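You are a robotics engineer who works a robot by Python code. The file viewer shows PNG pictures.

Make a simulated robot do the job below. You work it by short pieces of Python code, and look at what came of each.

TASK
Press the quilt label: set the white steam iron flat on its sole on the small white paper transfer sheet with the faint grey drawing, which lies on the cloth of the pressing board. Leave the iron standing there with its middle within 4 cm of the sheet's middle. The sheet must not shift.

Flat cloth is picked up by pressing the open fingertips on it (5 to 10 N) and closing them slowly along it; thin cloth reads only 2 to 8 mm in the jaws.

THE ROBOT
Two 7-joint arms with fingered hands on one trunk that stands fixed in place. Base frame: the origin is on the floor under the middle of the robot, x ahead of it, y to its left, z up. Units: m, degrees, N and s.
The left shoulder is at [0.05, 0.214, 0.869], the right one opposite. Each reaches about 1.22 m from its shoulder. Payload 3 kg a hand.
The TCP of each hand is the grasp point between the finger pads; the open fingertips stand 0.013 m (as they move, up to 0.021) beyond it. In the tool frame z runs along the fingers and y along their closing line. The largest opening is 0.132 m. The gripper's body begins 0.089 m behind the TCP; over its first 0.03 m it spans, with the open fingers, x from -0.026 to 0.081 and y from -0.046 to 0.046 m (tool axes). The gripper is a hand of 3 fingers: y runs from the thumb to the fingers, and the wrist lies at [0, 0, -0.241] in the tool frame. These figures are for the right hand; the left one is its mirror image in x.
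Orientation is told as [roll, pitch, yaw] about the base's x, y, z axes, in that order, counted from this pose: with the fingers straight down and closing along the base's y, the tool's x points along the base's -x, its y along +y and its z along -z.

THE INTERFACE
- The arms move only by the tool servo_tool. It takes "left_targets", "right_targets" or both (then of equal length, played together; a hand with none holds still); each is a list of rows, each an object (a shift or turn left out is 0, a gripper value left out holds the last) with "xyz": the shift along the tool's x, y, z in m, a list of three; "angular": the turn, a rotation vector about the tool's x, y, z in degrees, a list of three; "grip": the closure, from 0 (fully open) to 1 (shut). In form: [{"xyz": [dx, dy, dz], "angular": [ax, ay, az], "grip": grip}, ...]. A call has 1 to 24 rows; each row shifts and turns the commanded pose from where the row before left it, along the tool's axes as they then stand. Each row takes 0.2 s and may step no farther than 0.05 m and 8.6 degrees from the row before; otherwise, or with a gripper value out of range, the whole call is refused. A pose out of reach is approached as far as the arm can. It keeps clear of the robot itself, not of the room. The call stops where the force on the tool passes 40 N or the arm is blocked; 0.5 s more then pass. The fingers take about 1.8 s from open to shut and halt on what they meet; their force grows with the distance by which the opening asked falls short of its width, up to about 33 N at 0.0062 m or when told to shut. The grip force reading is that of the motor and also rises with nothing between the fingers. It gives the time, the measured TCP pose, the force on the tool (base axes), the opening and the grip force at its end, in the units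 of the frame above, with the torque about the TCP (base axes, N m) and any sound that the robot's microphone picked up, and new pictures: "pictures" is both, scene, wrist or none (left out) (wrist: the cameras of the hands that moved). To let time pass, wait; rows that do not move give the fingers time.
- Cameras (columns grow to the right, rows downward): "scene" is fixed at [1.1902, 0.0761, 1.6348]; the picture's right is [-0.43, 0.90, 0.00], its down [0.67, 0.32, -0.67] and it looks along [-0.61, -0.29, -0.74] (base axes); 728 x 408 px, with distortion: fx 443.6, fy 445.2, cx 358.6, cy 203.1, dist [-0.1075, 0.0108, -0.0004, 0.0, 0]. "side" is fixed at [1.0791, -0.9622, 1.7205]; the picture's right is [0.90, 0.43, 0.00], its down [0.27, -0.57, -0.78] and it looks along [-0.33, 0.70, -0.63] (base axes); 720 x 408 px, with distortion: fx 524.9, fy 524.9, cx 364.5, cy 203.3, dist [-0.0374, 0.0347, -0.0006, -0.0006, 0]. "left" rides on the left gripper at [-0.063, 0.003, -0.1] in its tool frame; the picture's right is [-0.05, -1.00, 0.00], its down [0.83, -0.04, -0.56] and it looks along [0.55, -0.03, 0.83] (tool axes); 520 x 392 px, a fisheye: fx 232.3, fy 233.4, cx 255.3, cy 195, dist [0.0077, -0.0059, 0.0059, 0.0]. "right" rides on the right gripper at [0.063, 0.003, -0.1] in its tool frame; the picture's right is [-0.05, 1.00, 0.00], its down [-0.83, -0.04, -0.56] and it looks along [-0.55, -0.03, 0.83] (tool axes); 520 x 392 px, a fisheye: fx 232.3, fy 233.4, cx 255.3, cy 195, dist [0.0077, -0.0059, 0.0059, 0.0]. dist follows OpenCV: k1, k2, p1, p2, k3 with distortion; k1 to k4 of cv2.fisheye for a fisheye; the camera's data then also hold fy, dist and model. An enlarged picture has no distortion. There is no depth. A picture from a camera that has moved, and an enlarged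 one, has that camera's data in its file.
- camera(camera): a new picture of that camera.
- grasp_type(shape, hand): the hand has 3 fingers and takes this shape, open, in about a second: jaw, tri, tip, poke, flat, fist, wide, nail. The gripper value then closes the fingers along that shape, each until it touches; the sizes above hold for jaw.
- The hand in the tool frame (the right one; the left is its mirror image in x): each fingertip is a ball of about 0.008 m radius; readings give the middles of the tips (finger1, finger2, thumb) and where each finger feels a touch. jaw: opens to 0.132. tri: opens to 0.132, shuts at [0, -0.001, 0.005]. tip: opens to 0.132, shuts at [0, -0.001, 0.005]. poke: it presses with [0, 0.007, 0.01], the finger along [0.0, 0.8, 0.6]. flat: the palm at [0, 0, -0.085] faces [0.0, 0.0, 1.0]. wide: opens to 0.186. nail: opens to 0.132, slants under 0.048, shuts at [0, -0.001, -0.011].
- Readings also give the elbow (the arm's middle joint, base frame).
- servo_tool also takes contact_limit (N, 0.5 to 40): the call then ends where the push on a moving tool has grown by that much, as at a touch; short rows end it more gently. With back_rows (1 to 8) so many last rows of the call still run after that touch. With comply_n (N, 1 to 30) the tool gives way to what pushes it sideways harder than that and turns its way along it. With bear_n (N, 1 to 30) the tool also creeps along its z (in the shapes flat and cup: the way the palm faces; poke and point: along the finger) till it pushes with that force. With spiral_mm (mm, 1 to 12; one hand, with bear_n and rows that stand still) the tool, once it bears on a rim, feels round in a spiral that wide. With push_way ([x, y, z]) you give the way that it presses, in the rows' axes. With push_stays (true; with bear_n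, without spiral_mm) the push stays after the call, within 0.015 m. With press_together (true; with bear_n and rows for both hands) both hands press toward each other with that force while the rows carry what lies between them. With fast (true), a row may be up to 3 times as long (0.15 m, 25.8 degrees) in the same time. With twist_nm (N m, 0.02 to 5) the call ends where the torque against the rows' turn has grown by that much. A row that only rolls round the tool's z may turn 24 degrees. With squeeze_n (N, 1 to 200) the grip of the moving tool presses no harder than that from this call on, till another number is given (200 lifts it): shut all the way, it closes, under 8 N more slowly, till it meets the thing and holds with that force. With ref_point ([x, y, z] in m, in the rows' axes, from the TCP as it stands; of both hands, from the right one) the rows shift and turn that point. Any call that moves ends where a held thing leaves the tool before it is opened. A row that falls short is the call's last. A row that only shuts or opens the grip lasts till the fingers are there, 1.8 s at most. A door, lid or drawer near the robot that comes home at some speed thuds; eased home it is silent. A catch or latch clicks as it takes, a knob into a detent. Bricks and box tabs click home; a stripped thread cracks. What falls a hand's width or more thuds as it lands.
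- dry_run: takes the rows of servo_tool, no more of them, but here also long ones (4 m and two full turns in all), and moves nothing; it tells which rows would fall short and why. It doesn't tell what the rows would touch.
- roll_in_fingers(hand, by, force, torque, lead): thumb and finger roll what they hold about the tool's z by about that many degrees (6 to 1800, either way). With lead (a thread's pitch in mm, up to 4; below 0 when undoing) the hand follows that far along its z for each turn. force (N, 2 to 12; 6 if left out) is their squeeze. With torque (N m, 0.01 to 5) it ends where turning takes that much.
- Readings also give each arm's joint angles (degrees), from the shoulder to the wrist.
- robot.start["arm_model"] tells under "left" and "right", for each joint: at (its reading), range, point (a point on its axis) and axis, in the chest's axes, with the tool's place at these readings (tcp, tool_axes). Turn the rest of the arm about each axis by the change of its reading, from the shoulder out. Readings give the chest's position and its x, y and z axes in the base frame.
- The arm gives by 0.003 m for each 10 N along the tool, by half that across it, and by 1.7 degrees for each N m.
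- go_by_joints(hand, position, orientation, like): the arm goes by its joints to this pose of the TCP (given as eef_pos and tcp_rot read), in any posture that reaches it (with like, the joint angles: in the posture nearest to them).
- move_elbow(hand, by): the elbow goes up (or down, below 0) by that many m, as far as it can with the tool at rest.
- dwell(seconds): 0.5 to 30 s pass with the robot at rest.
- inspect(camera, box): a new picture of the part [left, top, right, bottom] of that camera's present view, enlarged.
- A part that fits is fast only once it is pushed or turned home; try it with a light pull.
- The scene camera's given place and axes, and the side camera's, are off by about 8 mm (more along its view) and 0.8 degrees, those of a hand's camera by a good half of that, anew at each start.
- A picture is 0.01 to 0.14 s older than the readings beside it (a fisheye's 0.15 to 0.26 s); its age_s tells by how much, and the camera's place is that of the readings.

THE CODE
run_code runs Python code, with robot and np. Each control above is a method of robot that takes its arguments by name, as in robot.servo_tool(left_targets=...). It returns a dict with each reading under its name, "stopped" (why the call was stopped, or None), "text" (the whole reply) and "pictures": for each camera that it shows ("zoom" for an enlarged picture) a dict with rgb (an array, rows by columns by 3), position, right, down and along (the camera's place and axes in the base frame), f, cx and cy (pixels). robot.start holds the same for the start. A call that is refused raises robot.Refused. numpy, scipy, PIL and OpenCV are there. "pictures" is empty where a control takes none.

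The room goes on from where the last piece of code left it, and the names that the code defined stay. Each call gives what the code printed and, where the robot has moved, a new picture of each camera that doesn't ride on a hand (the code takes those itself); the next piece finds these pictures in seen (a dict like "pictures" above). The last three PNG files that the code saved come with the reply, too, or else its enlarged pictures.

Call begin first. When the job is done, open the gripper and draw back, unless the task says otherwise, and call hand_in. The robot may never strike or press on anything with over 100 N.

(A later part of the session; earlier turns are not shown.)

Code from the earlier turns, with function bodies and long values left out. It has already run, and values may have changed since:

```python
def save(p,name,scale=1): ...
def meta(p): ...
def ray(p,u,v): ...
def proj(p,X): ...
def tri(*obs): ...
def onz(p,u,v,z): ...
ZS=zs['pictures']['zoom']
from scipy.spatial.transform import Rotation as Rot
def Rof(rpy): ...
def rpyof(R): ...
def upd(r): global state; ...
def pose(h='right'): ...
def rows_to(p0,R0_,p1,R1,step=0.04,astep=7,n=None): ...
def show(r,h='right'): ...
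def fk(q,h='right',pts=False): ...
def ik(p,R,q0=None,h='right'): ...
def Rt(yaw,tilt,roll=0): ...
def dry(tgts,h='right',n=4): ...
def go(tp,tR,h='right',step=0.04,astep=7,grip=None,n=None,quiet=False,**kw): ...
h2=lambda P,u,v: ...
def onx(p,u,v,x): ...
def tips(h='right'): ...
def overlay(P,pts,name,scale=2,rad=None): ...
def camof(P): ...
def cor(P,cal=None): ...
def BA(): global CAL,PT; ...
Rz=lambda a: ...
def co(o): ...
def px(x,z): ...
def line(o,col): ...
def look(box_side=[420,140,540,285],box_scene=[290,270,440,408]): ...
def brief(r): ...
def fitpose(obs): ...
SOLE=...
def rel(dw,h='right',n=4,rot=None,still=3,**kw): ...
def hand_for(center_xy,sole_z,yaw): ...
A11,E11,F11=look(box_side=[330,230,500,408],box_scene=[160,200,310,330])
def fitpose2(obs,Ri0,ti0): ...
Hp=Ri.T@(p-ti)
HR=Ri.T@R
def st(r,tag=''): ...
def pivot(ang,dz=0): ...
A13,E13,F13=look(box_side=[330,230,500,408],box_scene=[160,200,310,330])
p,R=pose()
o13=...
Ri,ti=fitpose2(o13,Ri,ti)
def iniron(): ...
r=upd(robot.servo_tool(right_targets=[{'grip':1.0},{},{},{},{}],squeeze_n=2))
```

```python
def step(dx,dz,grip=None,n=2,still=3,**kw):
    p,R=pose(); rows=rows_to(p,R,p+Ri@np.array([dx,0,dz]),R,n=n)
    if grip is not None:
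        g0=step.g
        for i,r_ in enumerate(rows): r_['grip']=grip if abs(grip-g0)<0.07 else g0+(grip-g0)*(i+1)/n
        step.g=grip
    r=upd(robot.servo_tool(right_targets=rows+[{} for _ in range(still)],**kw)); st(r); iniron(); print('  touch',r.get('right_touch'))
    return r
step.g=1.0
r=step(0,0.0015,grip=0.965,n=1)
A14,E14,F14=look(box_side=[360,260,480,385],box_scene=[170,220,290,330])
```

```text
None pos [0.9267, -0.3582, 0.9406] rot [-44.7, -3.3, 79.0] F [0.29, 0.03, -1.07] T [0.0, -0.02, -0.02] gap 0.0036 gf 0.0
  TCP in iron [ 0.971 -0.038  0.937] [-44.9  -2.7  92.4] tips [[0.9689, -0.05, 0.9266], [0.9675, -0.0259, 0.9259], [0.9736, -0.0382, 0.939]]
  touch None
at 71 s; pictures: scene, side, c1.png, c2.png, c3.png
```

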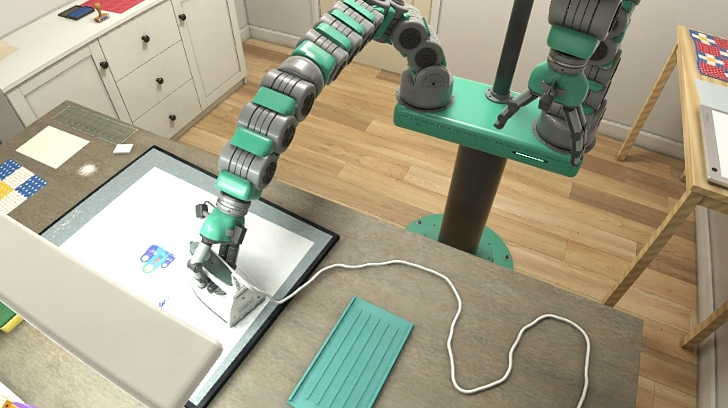

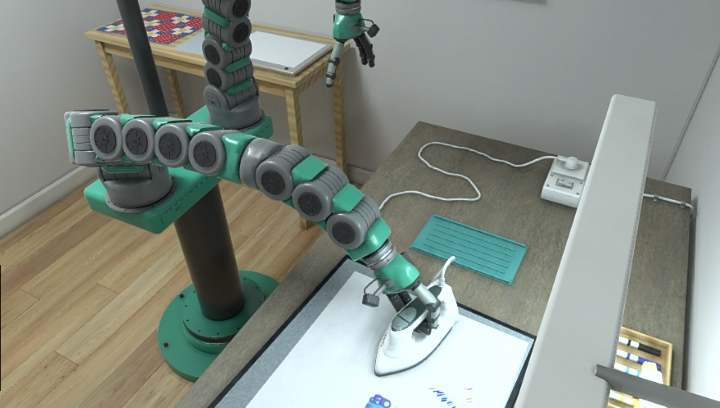

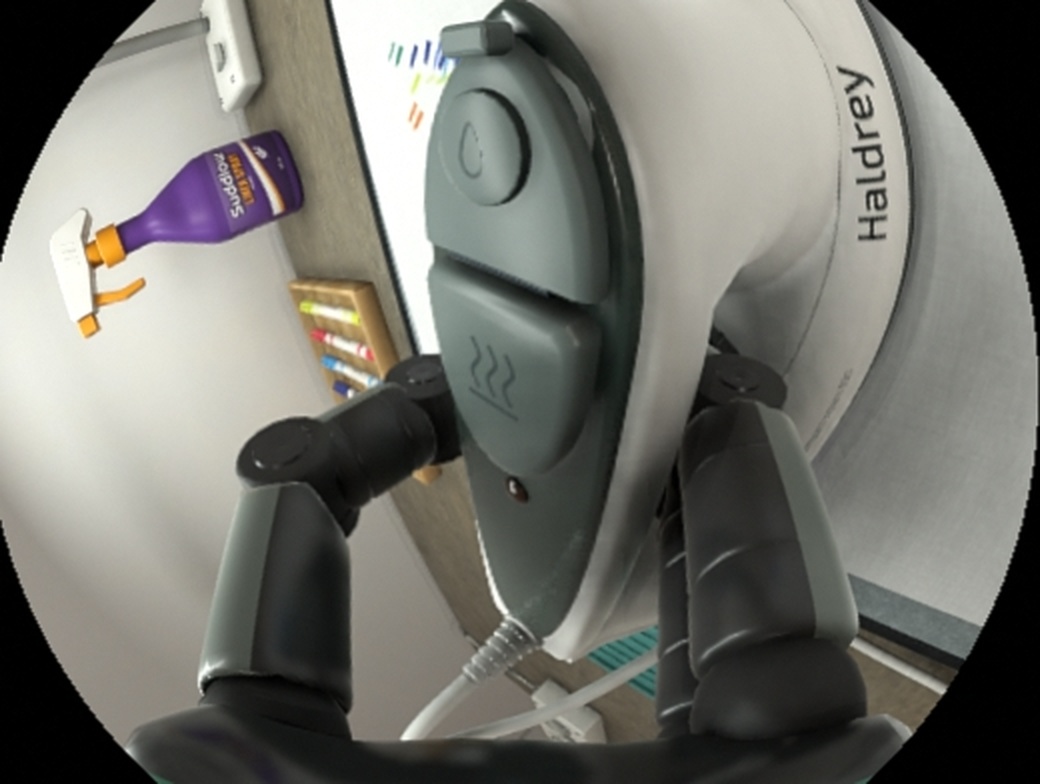

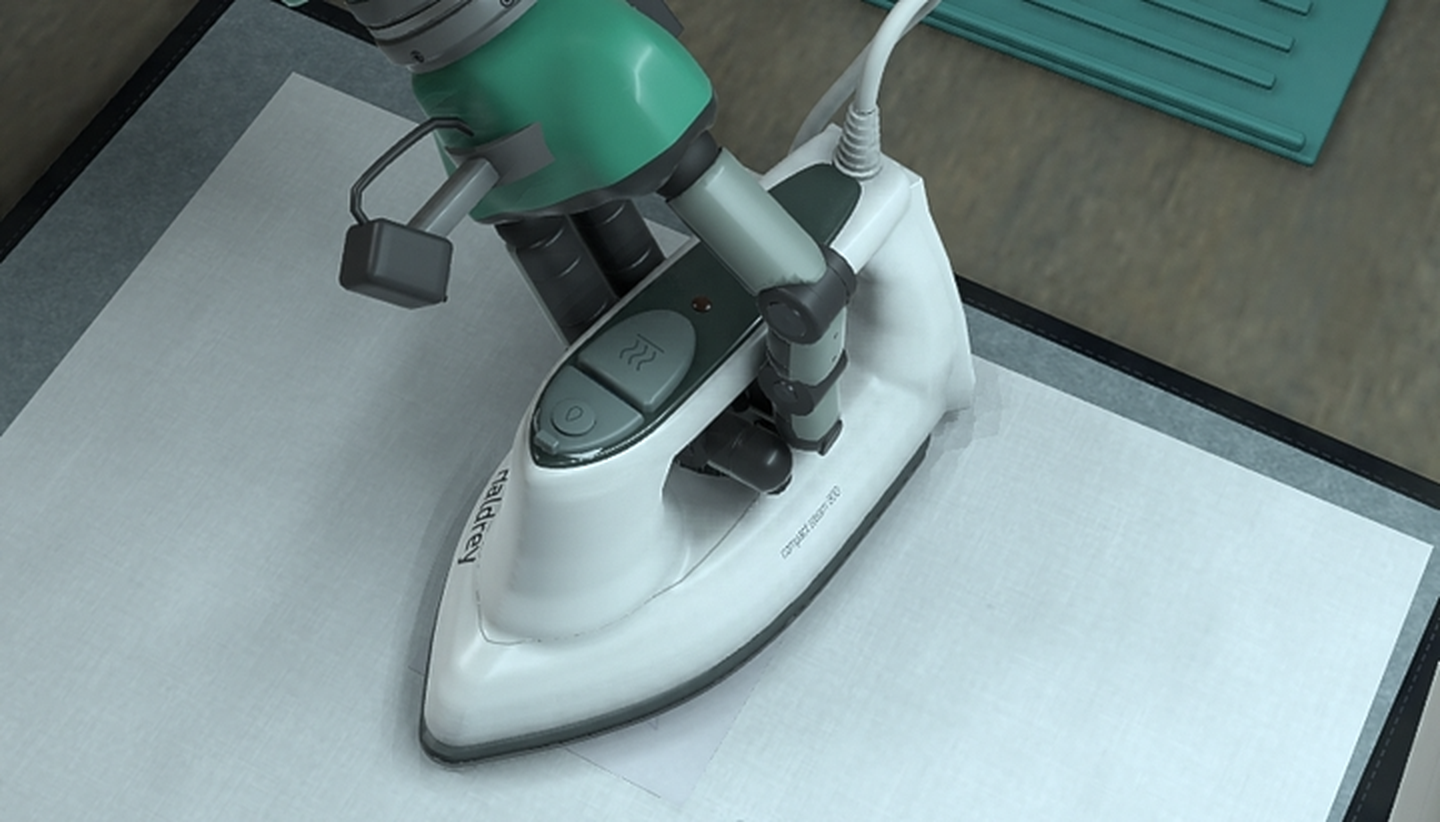

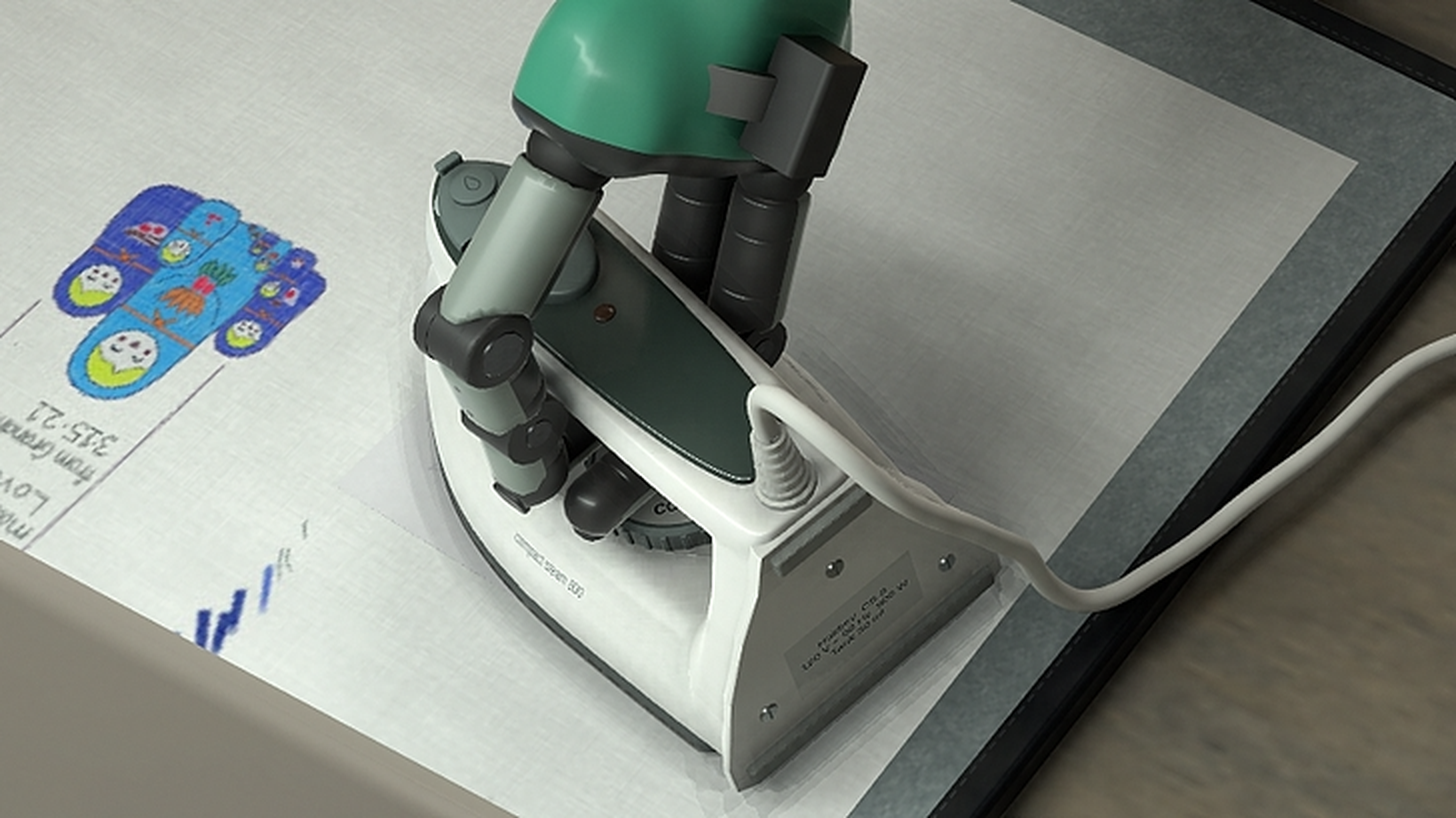

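```python
o14=[('led',h2(A14,516,488)),('steam',h2(A14,492,373)),('spray',h2(A14,471,150)),('H',h2(A14,873,238)),('y',h2(A14,852,70)),
('led',h2(E14,701,304)),('steam',h2(E14,638,353)),('spray',h2(E14,574,413)),('farc',h2(E14,783,555)),('far0',h2(E14,838,489)),('H',h2(E14,501,470)),('y',h2(E14,468,562)),('boottop',h2(E14,865,107)),('seam',h2(E14,487,640)),
('led',h2(F14,604,313)),('spray',h2(F14,472,184)),('farc',h2(F14,515,538)),('far0',h2(F14,582,595))]
Ri,ti=fitpose2(o14,Ri,ti); iniron()
print('sheet corner before',onz(*co(h2(E11,718,704)),0.872),'now',onz(*co(h2(E14,683,806)),0.872))
print('sheet corner before',onz(cor(ZS),148,265,0.872),'now',onz(*co(h2(F14,340,487)),0.872))
r=upd(robot.dwell(seconds=0.6)); st(r)
```

```text
centre [ 0.8913 -0.3672  0.9186] rot xyz [  0.4   0.1 -15.6] res [1.3 1.7 0.8 3.4 2.4 1.  0.2 1.  0.7 1.1 2.9 1.  1.5 1.  0.6 1.3 0.7 0.5]
  TCP in iron [ 0.9697 -0.0367  0.9369] [-44.7  -2.9  94.6] tips [[0.968, -0.0487, 0.9264], [0.9656, -0.0247, 0.9258], [0.9722, -0.0368, 0.9388]]
sheet corner before [ 0.9327 -0.443   0.872 ] now [ 0.932  -0.4431  0.872 ]
sheet corner before [ 0.9295 -0.4499  0.872 ] now [ 0.9305 -0.4481  0.872 ]
 None pos [0.9267, -0.3582, 0.9405] rot [-44.7, -3.3, 79.0] F [0.25, 0.36, -0.56] T [0.03, 0.02, -0.03] gap 0.0036 gf 0.2
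at 72 s; pictures: scene, side
```

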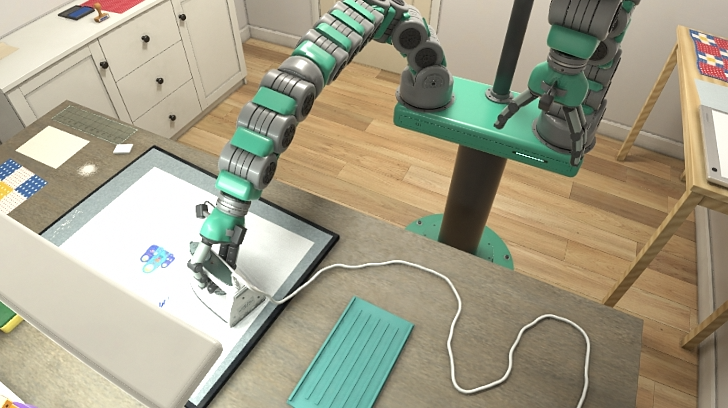

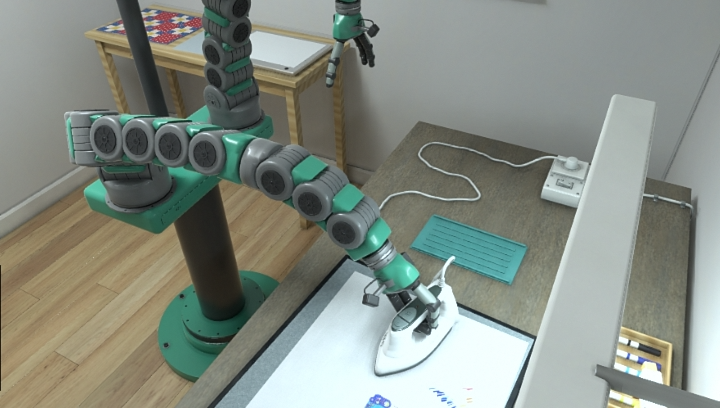

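```python
def ok(r):
    F=r['right_mean force']; t=r.get('right_touch')
    return not r['stopped'] and np.linalg.norm(F)<1.4 and (t is None or all(x is None for x in t))
for dx,dz,g in [(-0.0015,0.0022,0.91),(-0.003,0.0028,0.85),(-0.004,0.003,0.79)]:
    r=step(dx,dz,grip=g,n=1,still=4)
    if not ok(r): print('halt'); break
A15,E15,F15=look(box_side=[360,260,480,385],box_scene=[170,220,290,330])
```

```text
None pos [0.9254, -0.3594, 0.9422] rot [-44.5, -3.3, 79.1] F [0.33, 0.74, 0.67] T [0.0, 0.03, -0.04] gap 0.0136 gf 0.1
  TCP in iron [ 0.9687 -0.0382  0.9385] [-44.5  -2.9  94.7] tips [[0.963, -0.0498, 0.925], [0.9621, -0.026, 0.9257], [0.9818, -0.0375, 0.9456]]
  touch [[0.014, 0.0359, -0.007], None, None]
halt
at 73 s; pictures: scene, side, c1.png, c2.png, c3.png
```

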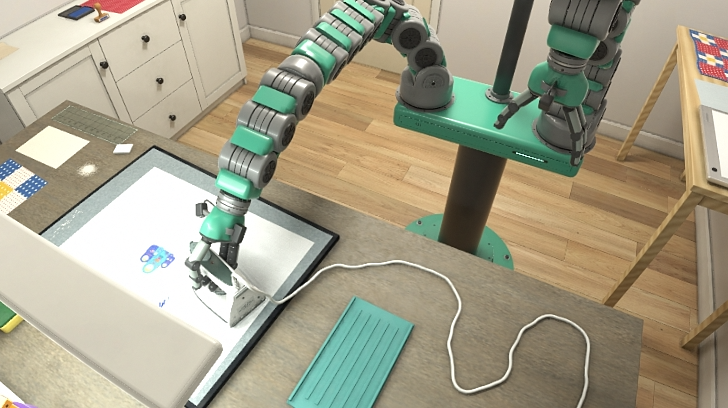

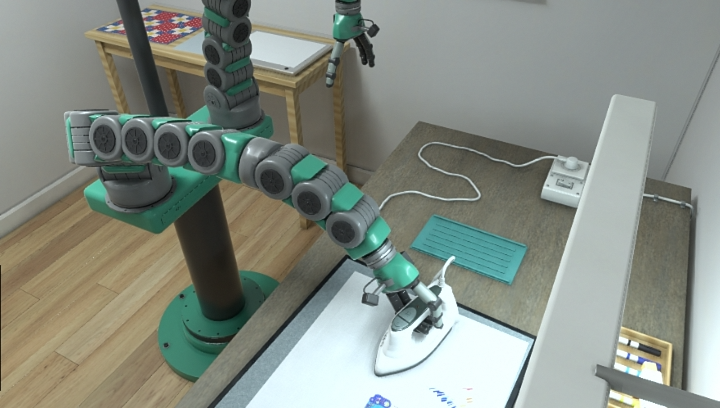

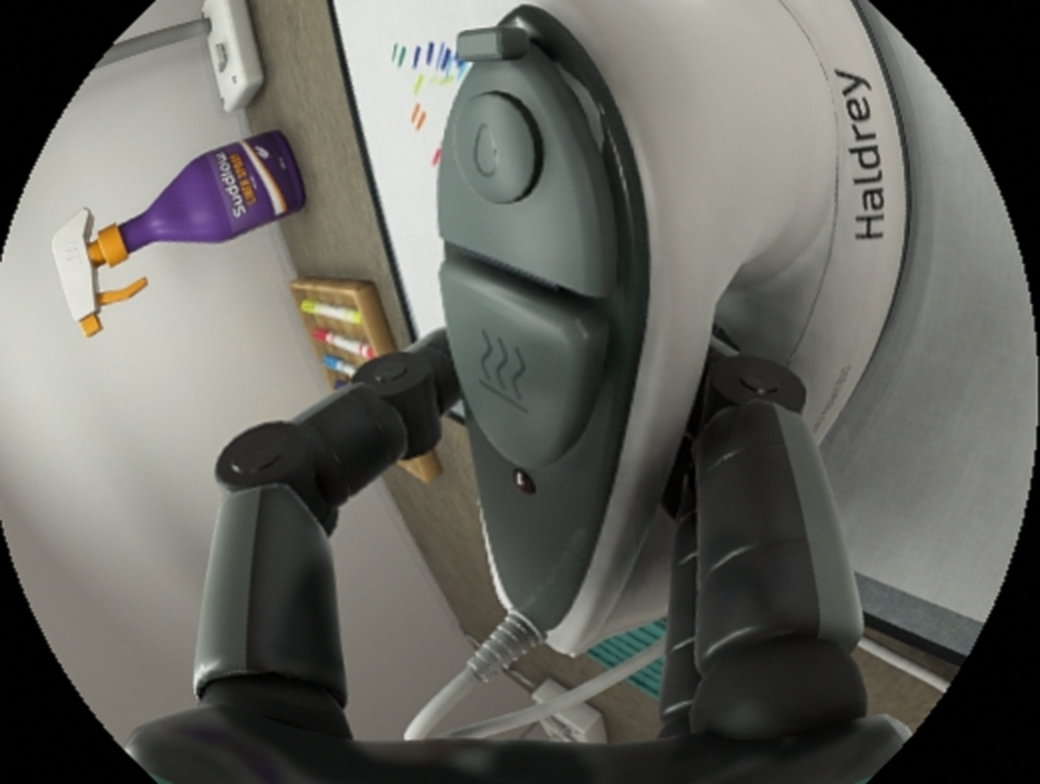

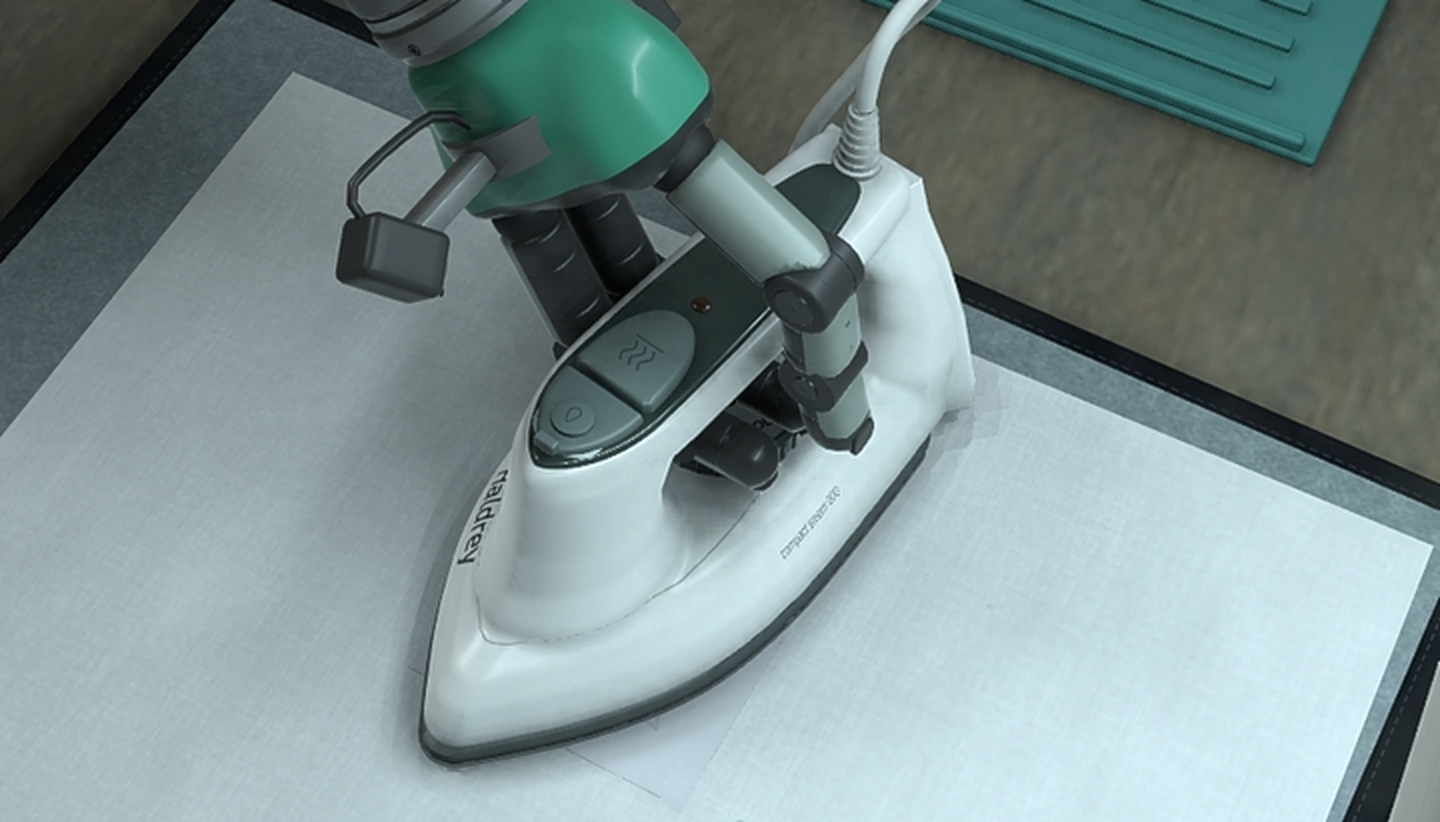

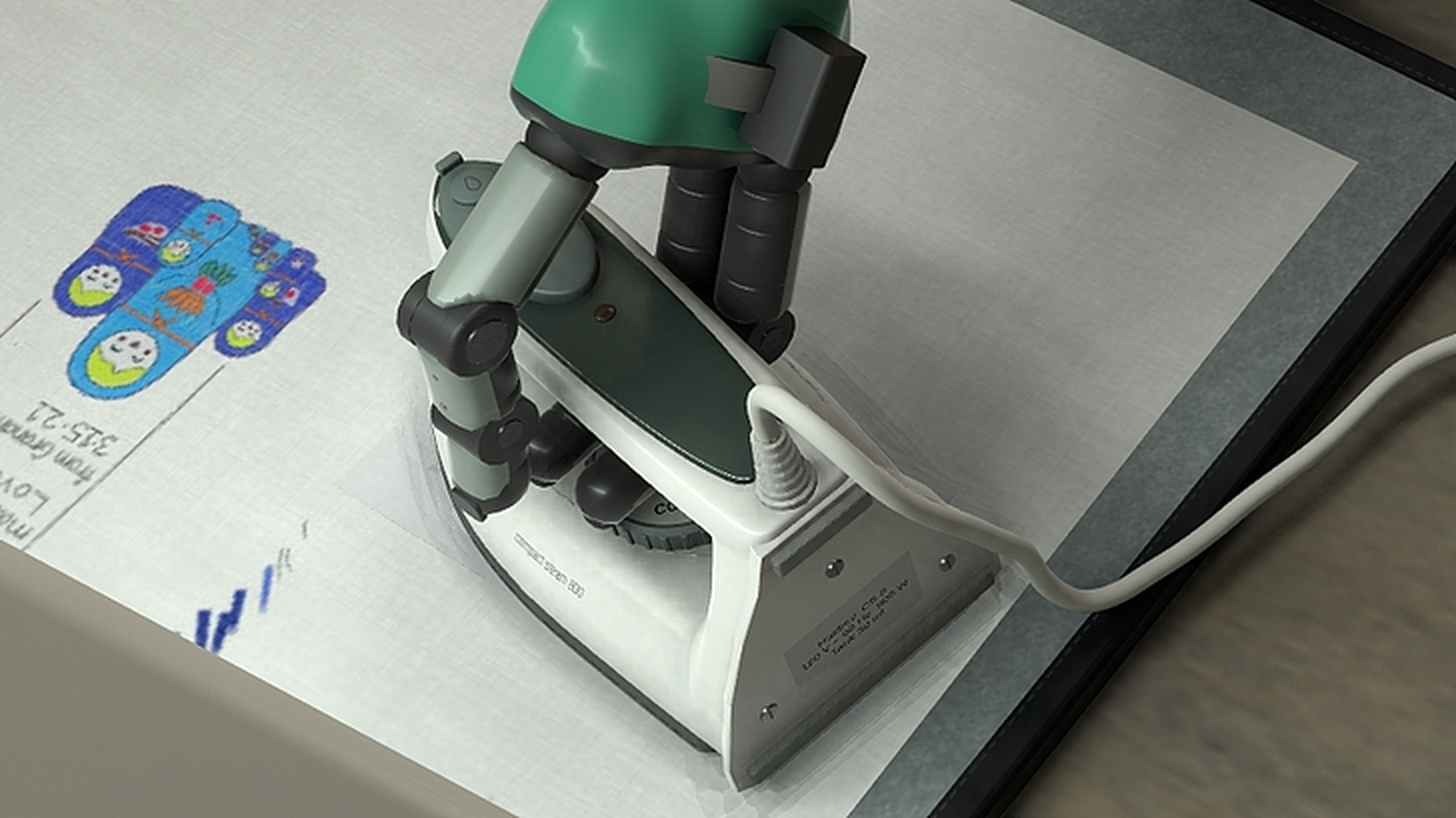

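```python
r=step(-0.002,0.003,n=2,still=3)
if ok(r):
  for dx,dz,g in [(-0.003,0.003,0.86),(-0.004,0.0028,0.80),(-0.004,0.0028,0.74)]:
    r=step(dx,dz,grip=g,n=1,still=4)
    if not ok(r): print('halt'); break
A15,E15,F15=look(box_side=[360,260,480,385],box_scene=[170,220,290,330])
```

```text
None pos [0.9223, -0.3584, 0.9443] rot [-44.7, -3.3, 79.1] F [0.24, 0.59, -0.56] T [0.05, -0.01, -0.03] gap 0.0133 gf 0.1
  TCP in iron [ 0.9655 -0.038   0.9406] [-44.7  -2.9  94.7] tips [[0.9598, -0.0497, 0.9271], [0.9589, -0.0259, 0.9278], [0.9794, -0.0366, 0.9477]]
  touch [[0.0201, 0.0317, -0.0152], None, None]
at 74 s; pictures: scene, side, c1.png, c2.png, c3.png
```

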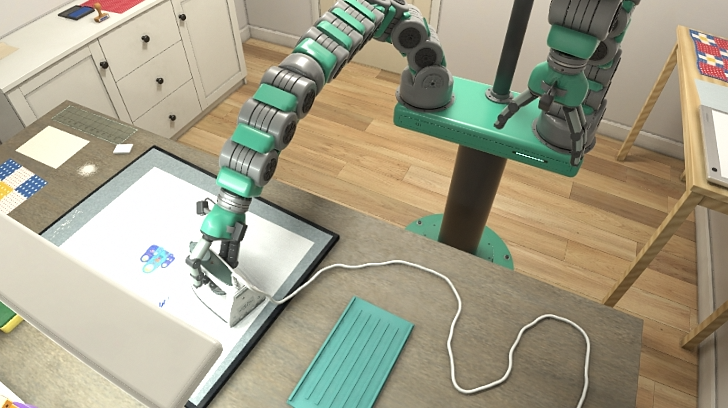

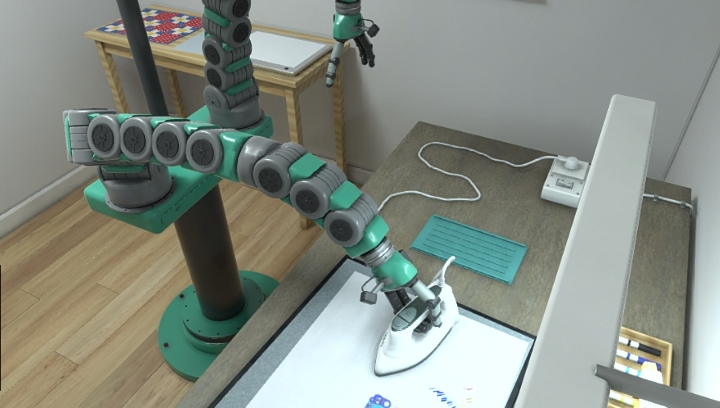

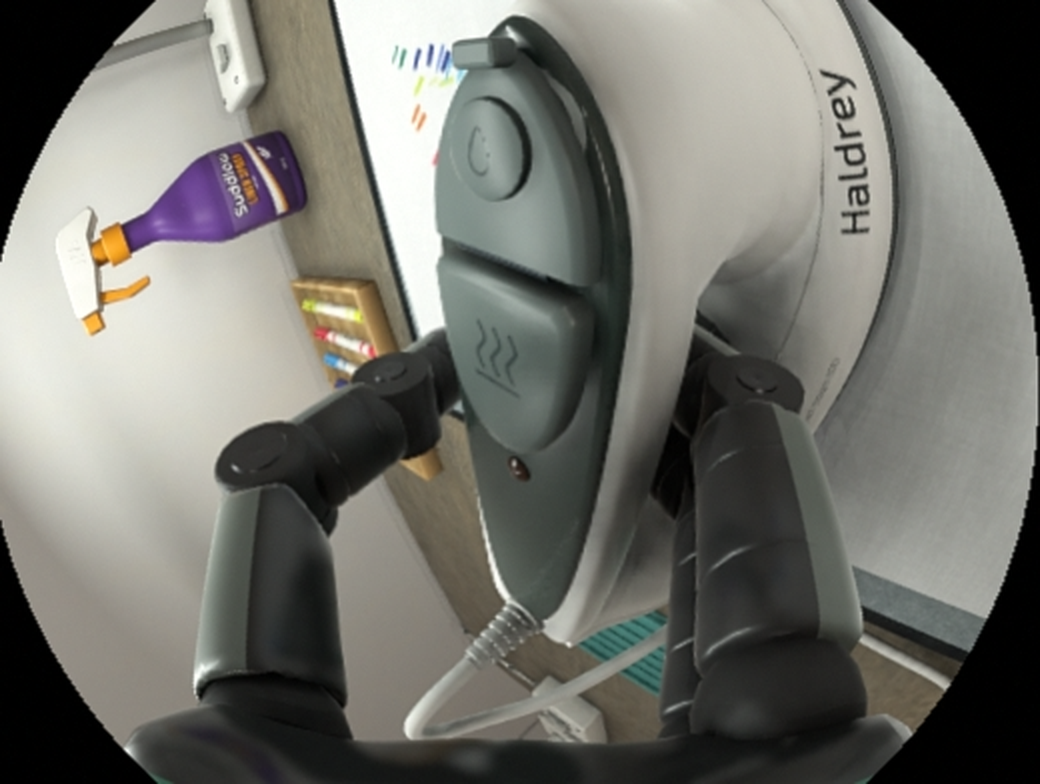

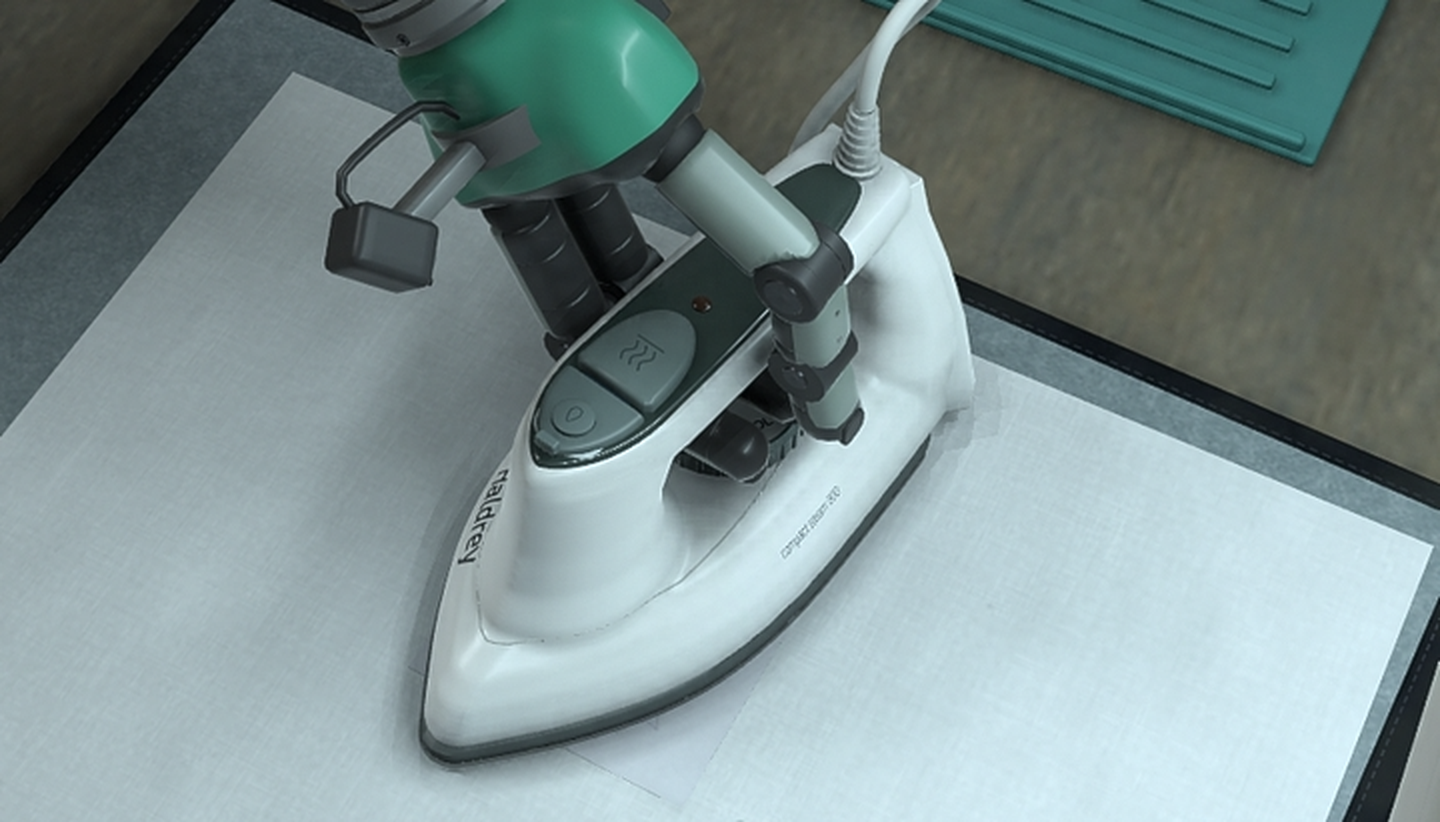

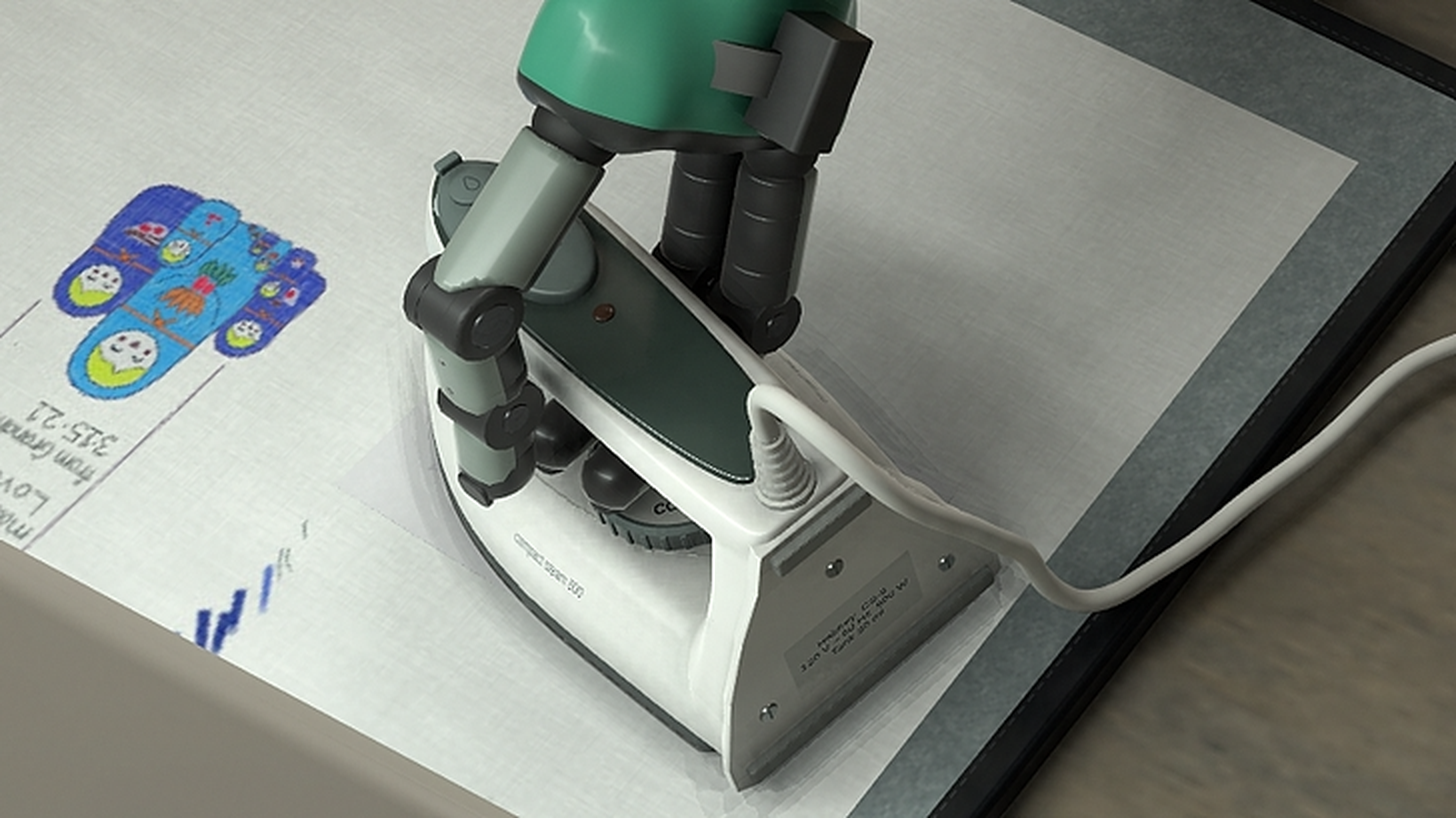

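```python
def step(dx,dz,grip=None,dy=0,n=2,still=3,**kw):
    p,R=pose(); rows=rows_to(p,R,p+Ri@np.array([dx,dy,dz]),R,n=n)
    if grip is not None: rows[0]['grip']=grip
    r=upd(robot.servo_tool(right_targets=rows+[{} for _ in range(still)],**kw)); st(r); iniron(); print('  touch',r.get('right_touch'))
    return r
r=step(0,0.001,dy=0.005,n=2,still=3)
if ok(r):
  for dx,dz,g in [(-0.002,0.003,0.86),(-0.003,0.0028,0.80),(-0.004,0.0028,0.74)]:
    r=step(dx,dz,grip=g,n=1,still=4)
    if not ok(r): print('halt'); break
A15,E15,F15=look(box_side=[360,260,480,385],box_scene=[170,220,290,330])
```

```text
None pos [0.9232, -0.3532, 0.9458] rot [-44.6, -3.3, 79.0] F [-0.13, 0.0, -0.21] T [0.01, 0.0, 0.01] gap 0.0134 gf 0.0
  TCP in iron [ 0.9649 -0.0328  0.942 ] [-44.6  -2.9  94.6] tips [[0.9592, -0.0444, 0.9286], [0.9583, -0.0206, 0.9292], [0.9789, -0.0314, 0.9491]]
  touch None
 None pos [0.9214, -0.3533, 0.948] rot [-44.6, -3.4, 79.1] F [0.08, -0.14, -0.27] T [-0.04, 0.0, 0.01] gap 0.0207 gf 0.2
  TCP in iron [ 0.9632 -0.0333  0.9442] [-44.6  -3.   94.7] tips [[0.9549, -0.0455, 0.9273], [0.9534, -0.0204, 0.9294], [0.9789, -0.0322, 0.9545]]
  touch None
 None pos [0.9174, -0.3536, 0.9521] rot [-44.6, -3.4, 79.0] F [-0.26, 0.06, 0.03] T [0.0, 0.01, -0.03] gap 0.0281 gf 0.1
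  TCP in iron [ 0.9595 -0.0347  0.9483] [-44.6  -3.   94.6] tips [[0.9484, -0.0467, 0.929], [0.947, -0.0224, 0.9311], [0.9783, -0.0342, 0.9614]]
  touch None
 None pos [0.9154, -0.3509, 0.9542] rot [-44.5, -3.2, 78.9] F [-0.3, 0.13, 0.08] T [0.03, -0.01, -0.01] gap 0.0357 gf 0.1
  TCP in iron [ 0.9568 -0.0326  0.9504] [-44.5  -2.8  94.5] tips [[0.9439, -0.0448, 0.9292], [0.9416, -0.0206, 0.9299], [0.978, -0.0323, 0.9663]]
  touch None
at 78 s; pictures: scene, side, c1.png, c2.png, c3.png
```

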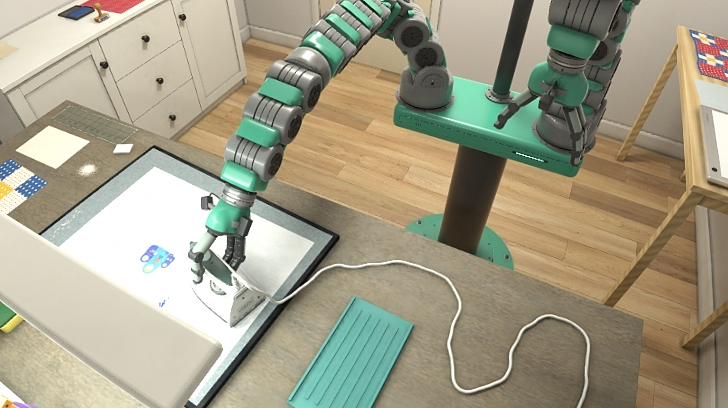

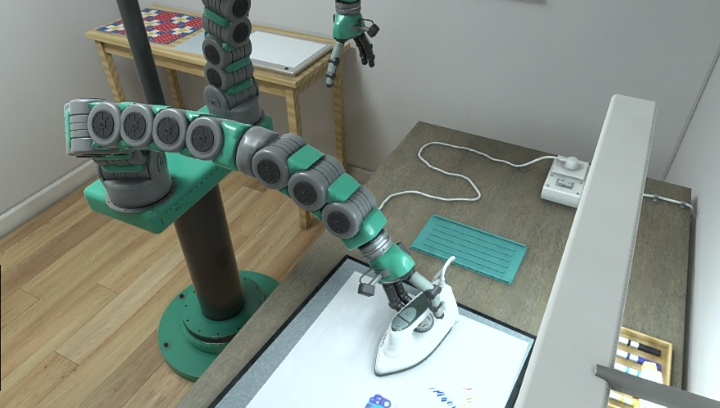

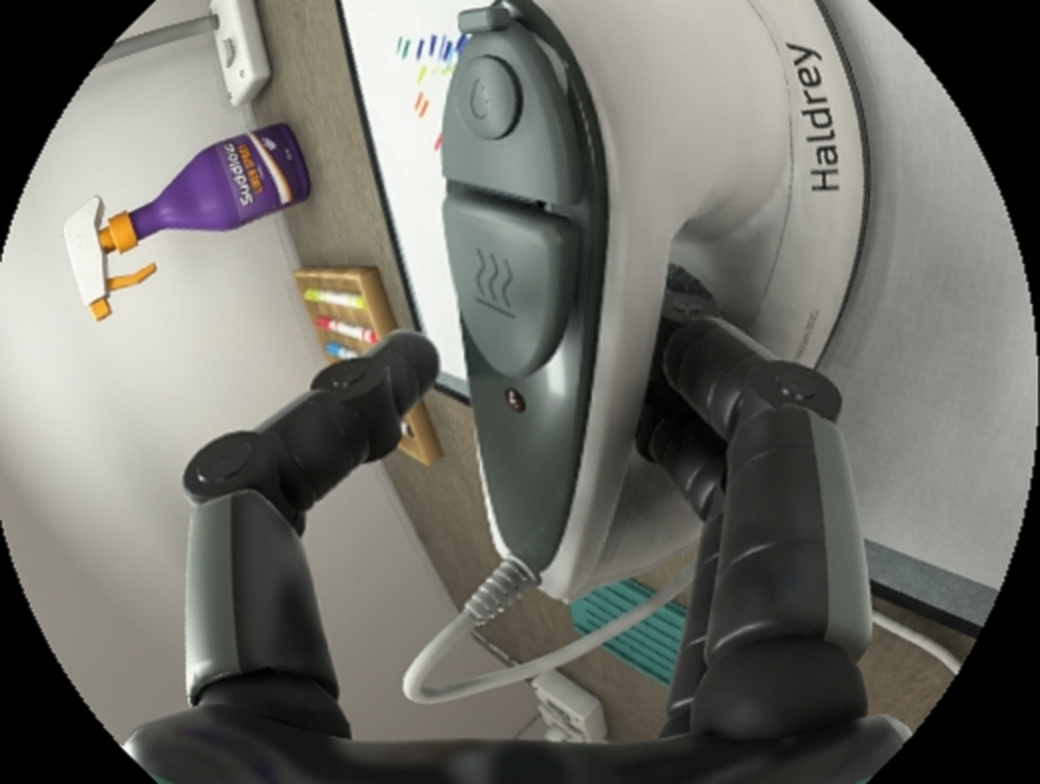

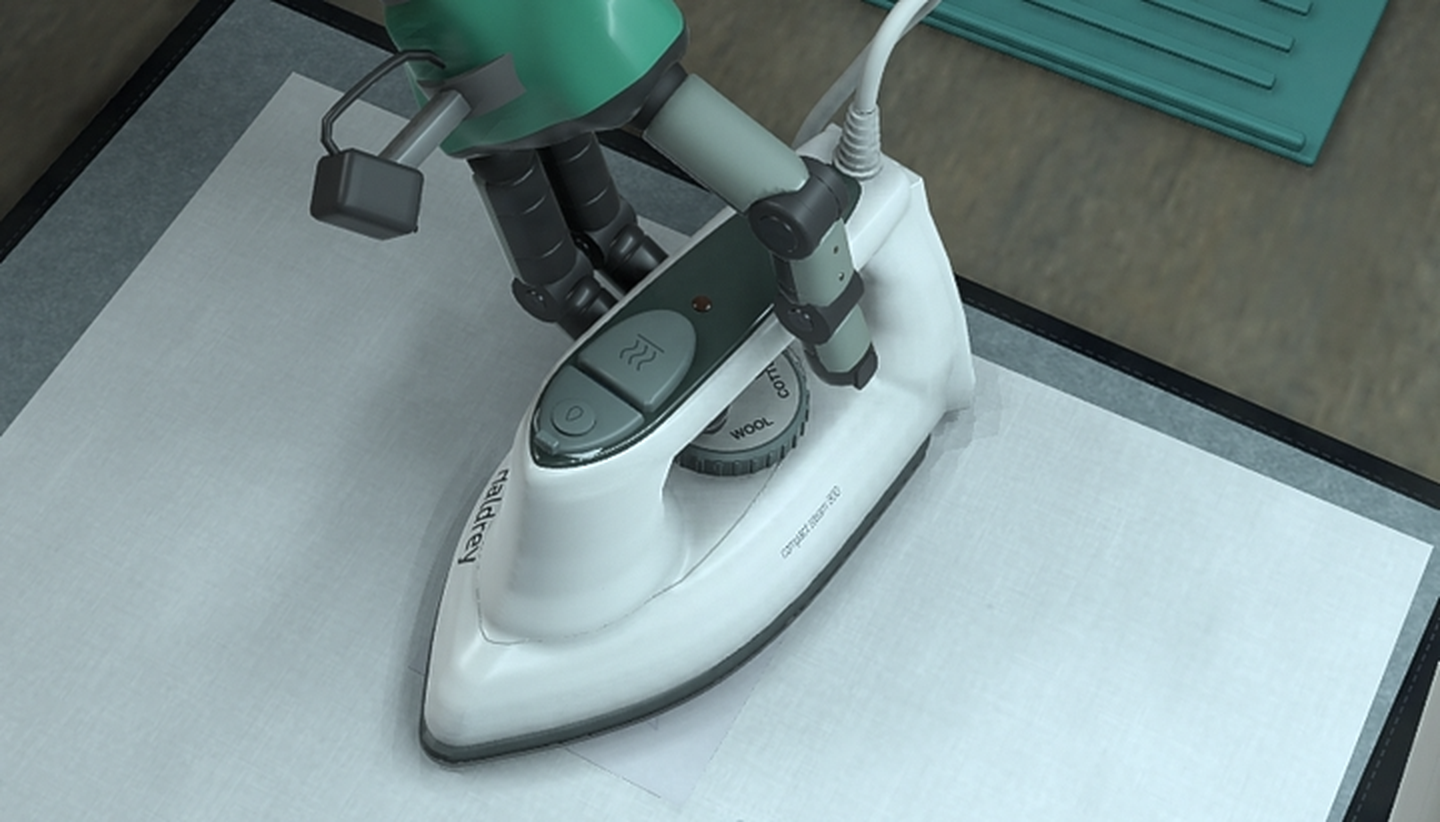

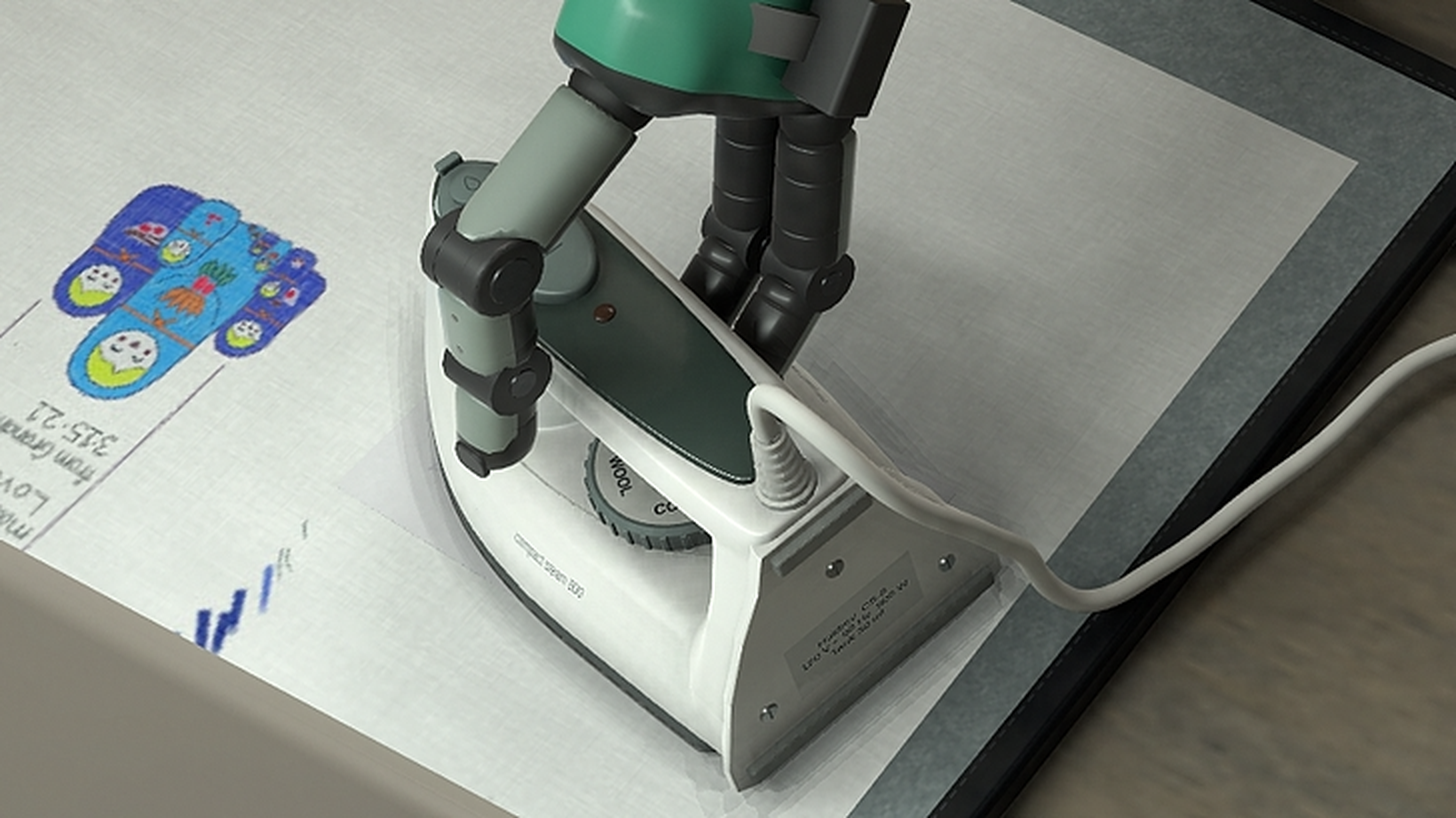

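```python
good=True
for dx,dz,g in [(-0.003,0.0025,0.68),(-0.003,0.0027,0.62),(-0.003,0.0027,0.56),(-0.004,0.0027,0.50),(-0.008,0.001,None),(-0.008,0.003,None)]:
    r=step(dx,dz,grip=g,n=1 if g else 3,still=4)
    if not ok(r): print('halt'); good=False; break
if good:
    r=step(-0.02,0.02,n=6,contact_limit=2)
    if ok(r): r=step(-0.03,0.05,n=6)
A15,E15,F15=look(box_side=[360,260,480,385],box_scene=[170,220,290,330])
```

```text
None pos [0.9125, -0.3504, 0.9568] rot [-44.6, -3.3, 79.0] F [0.09, 0.03, 0.5] T [0.0, -0.01, -0.01] gap 0.043 gf 0.0
  TCP in iron [ 0.9539 -0.0329  0.953 ] [-44.6  -2.9  94.6] tips [[0.9372, -0.0445, 0.9293], [0.935, -0.021, 0.9301], [0.9784, -0.0314, 0.9704]]
  touch None
 None pos [0.9104, -0.3496, 0.959] rot [-44.6, -3.3, 79.0] F [-0.29, 0.22, 0.3] T [0.0, -0.02, -0.01] gap 0.0503 gf 0.1
  TCP in iron [ 0.9516 -0.0326  0.9552] [-44.6  -2.9  94.6] tips [[0.9331, -0.0448, 0.9284], [0.9315, -0.0214, 0.9301], [0.9782, -0.0318, 0.9766]]
  touch None
 None pos [0.9074, -0.3477, 0.9608] rot [-44.6, -3.3, 79.0] F [-0.1, -0.21, -0.21] T [0.03, -0.03, -0.03] gap 0.0572 gf 0.0
  TCP in iron [ 0.9482 -0.0316  0.957 ] [-44.6  -2.9  94.6] tips [[0.9273, -0.044, 0.9279], [0.9249, -0.0203, 0.9281], [0.9778, -0.0302, 0.9808]]
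  touch None
 None pos [0.9039, -0.3471, 0.9642] rot [-44.7, -3.2, 79.0] F [-0.21, -0.03, 0.27] T [0.03, -0.04, 0.0] gap 0.0654 gf 0.0
  TCP in iron [ 0.9447 -0.0319  0.9604] [-44.7  -2.8  94.6] tips [[0.921, -0.0447, 0.9271], [0.918, -0.0205, 0.9301], [0.9769, -0.0307, 0.9874]]
  touch None
 None pos [0.8952, -0.3465, 0.9666] rot [-44.7, -3.2, 79.0] F [-0.32, 0.16, 0.03] T [-0.02, -0.01, -0.02] gap 0.0654 gf 0.0
  TCP in iron [ 0.9361 -0.0337  0.9628] [-44.7  -2.8  94.6] tips [[0.9125, -0.0464, 0.9295], [0.9095, -0.0222, 0.9325], [0.9684, -0.0325, 0.9898]]
  touch None
 None pos [0.8945, -0.3449, 0.967] rot [-44.7, -3.3, 79.0] F [0.0, -0.4, -0.9] T [-0.02, 0.03, 0.0] gap 0.0654 gf 0.1
  TCP in iron [ 0.935  -0.0323  0.9632] [-44.7  -2.9  94.6] tips [[0.9114, -0.045, 0.9299], [0.9084, -0.0208, 0.9329], [0.9673, -0.0312, 0.9902]]
  touch None
Traceback (most recent call last):
  File "code37", line 5, in <module>
    if not ok(r): print('halt'); good=False; break
           ~~^^^
  File "code34", line 3, in ok
    F=r['right_mean force']; t=r.get('right_touch')
      ~^^^^^^^^^^^^^^^^^^^^
KeyError: 'right_mean force'
at 85 s; pictures: scene, side
```

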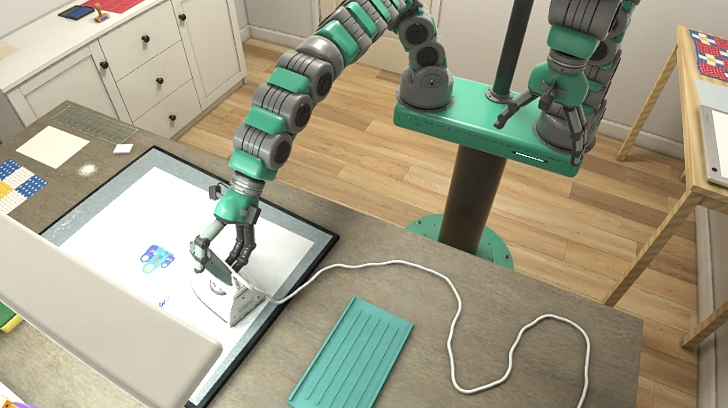

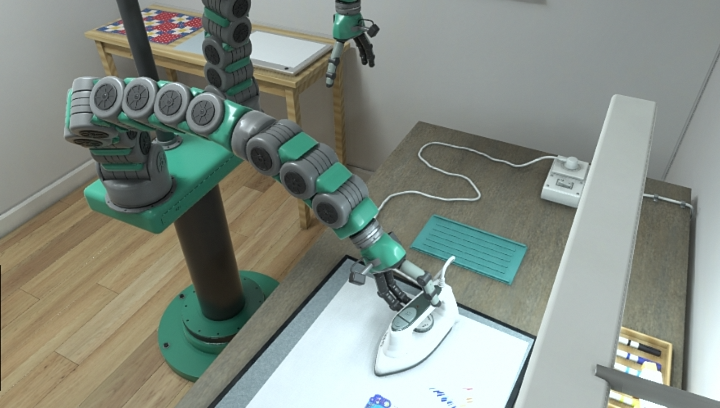

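```python
brief(r)
p,R=pose()
print(dry([(p+Ri@np.array([-0.01,0,0.005]),R),(p+Ri@np.array([-0.03,0,0.03]),R),(p+Ri@np.array([-0.06,0,0.08]),R)]))
```

```text
time: 84.7
right_eef_pos: [0.8945, -0.3449, 0.967]
right_tcp_rot: [-44.7, -3.3, 79.0]
right_ft_force: [0.0, -0.4, -0.9]
right_torque: [-0.02, 0.03, 0.0]
right_finger_gap: 0.0654
right_finger_force: 0.1
right_shape: jaw
right_fingertips: [[0.0124, 0.0405, 0.0059], [-0.0121, 0.04, 0.0039], [0.0001, -0.0419, 0.0035]]
right_joint angles: [64.9, 14.3, -36.7, 6.7, 42.4, 12.8, -171.6]
right_elbow: [0.4509, -0.2938, 1.2185]
right hand out of reach, approached as far as the arm can: row 2 (row 2: joint 3, 7 at its end (1 is at the shoulder); short by 0.004 m and 0.0 degrees)
right joints allow a turn about the tool's z of: [360.0, 0.0]
right hand would fall short: row 3, 5, 7, 9, 11 (row 3: joint 3, 7 at its end (1 is at the shoulder); short by 0.004 m and 0.0 degrees; another posture of the arm reaches the last pose)
at 85 s; pictures: scene, side
```

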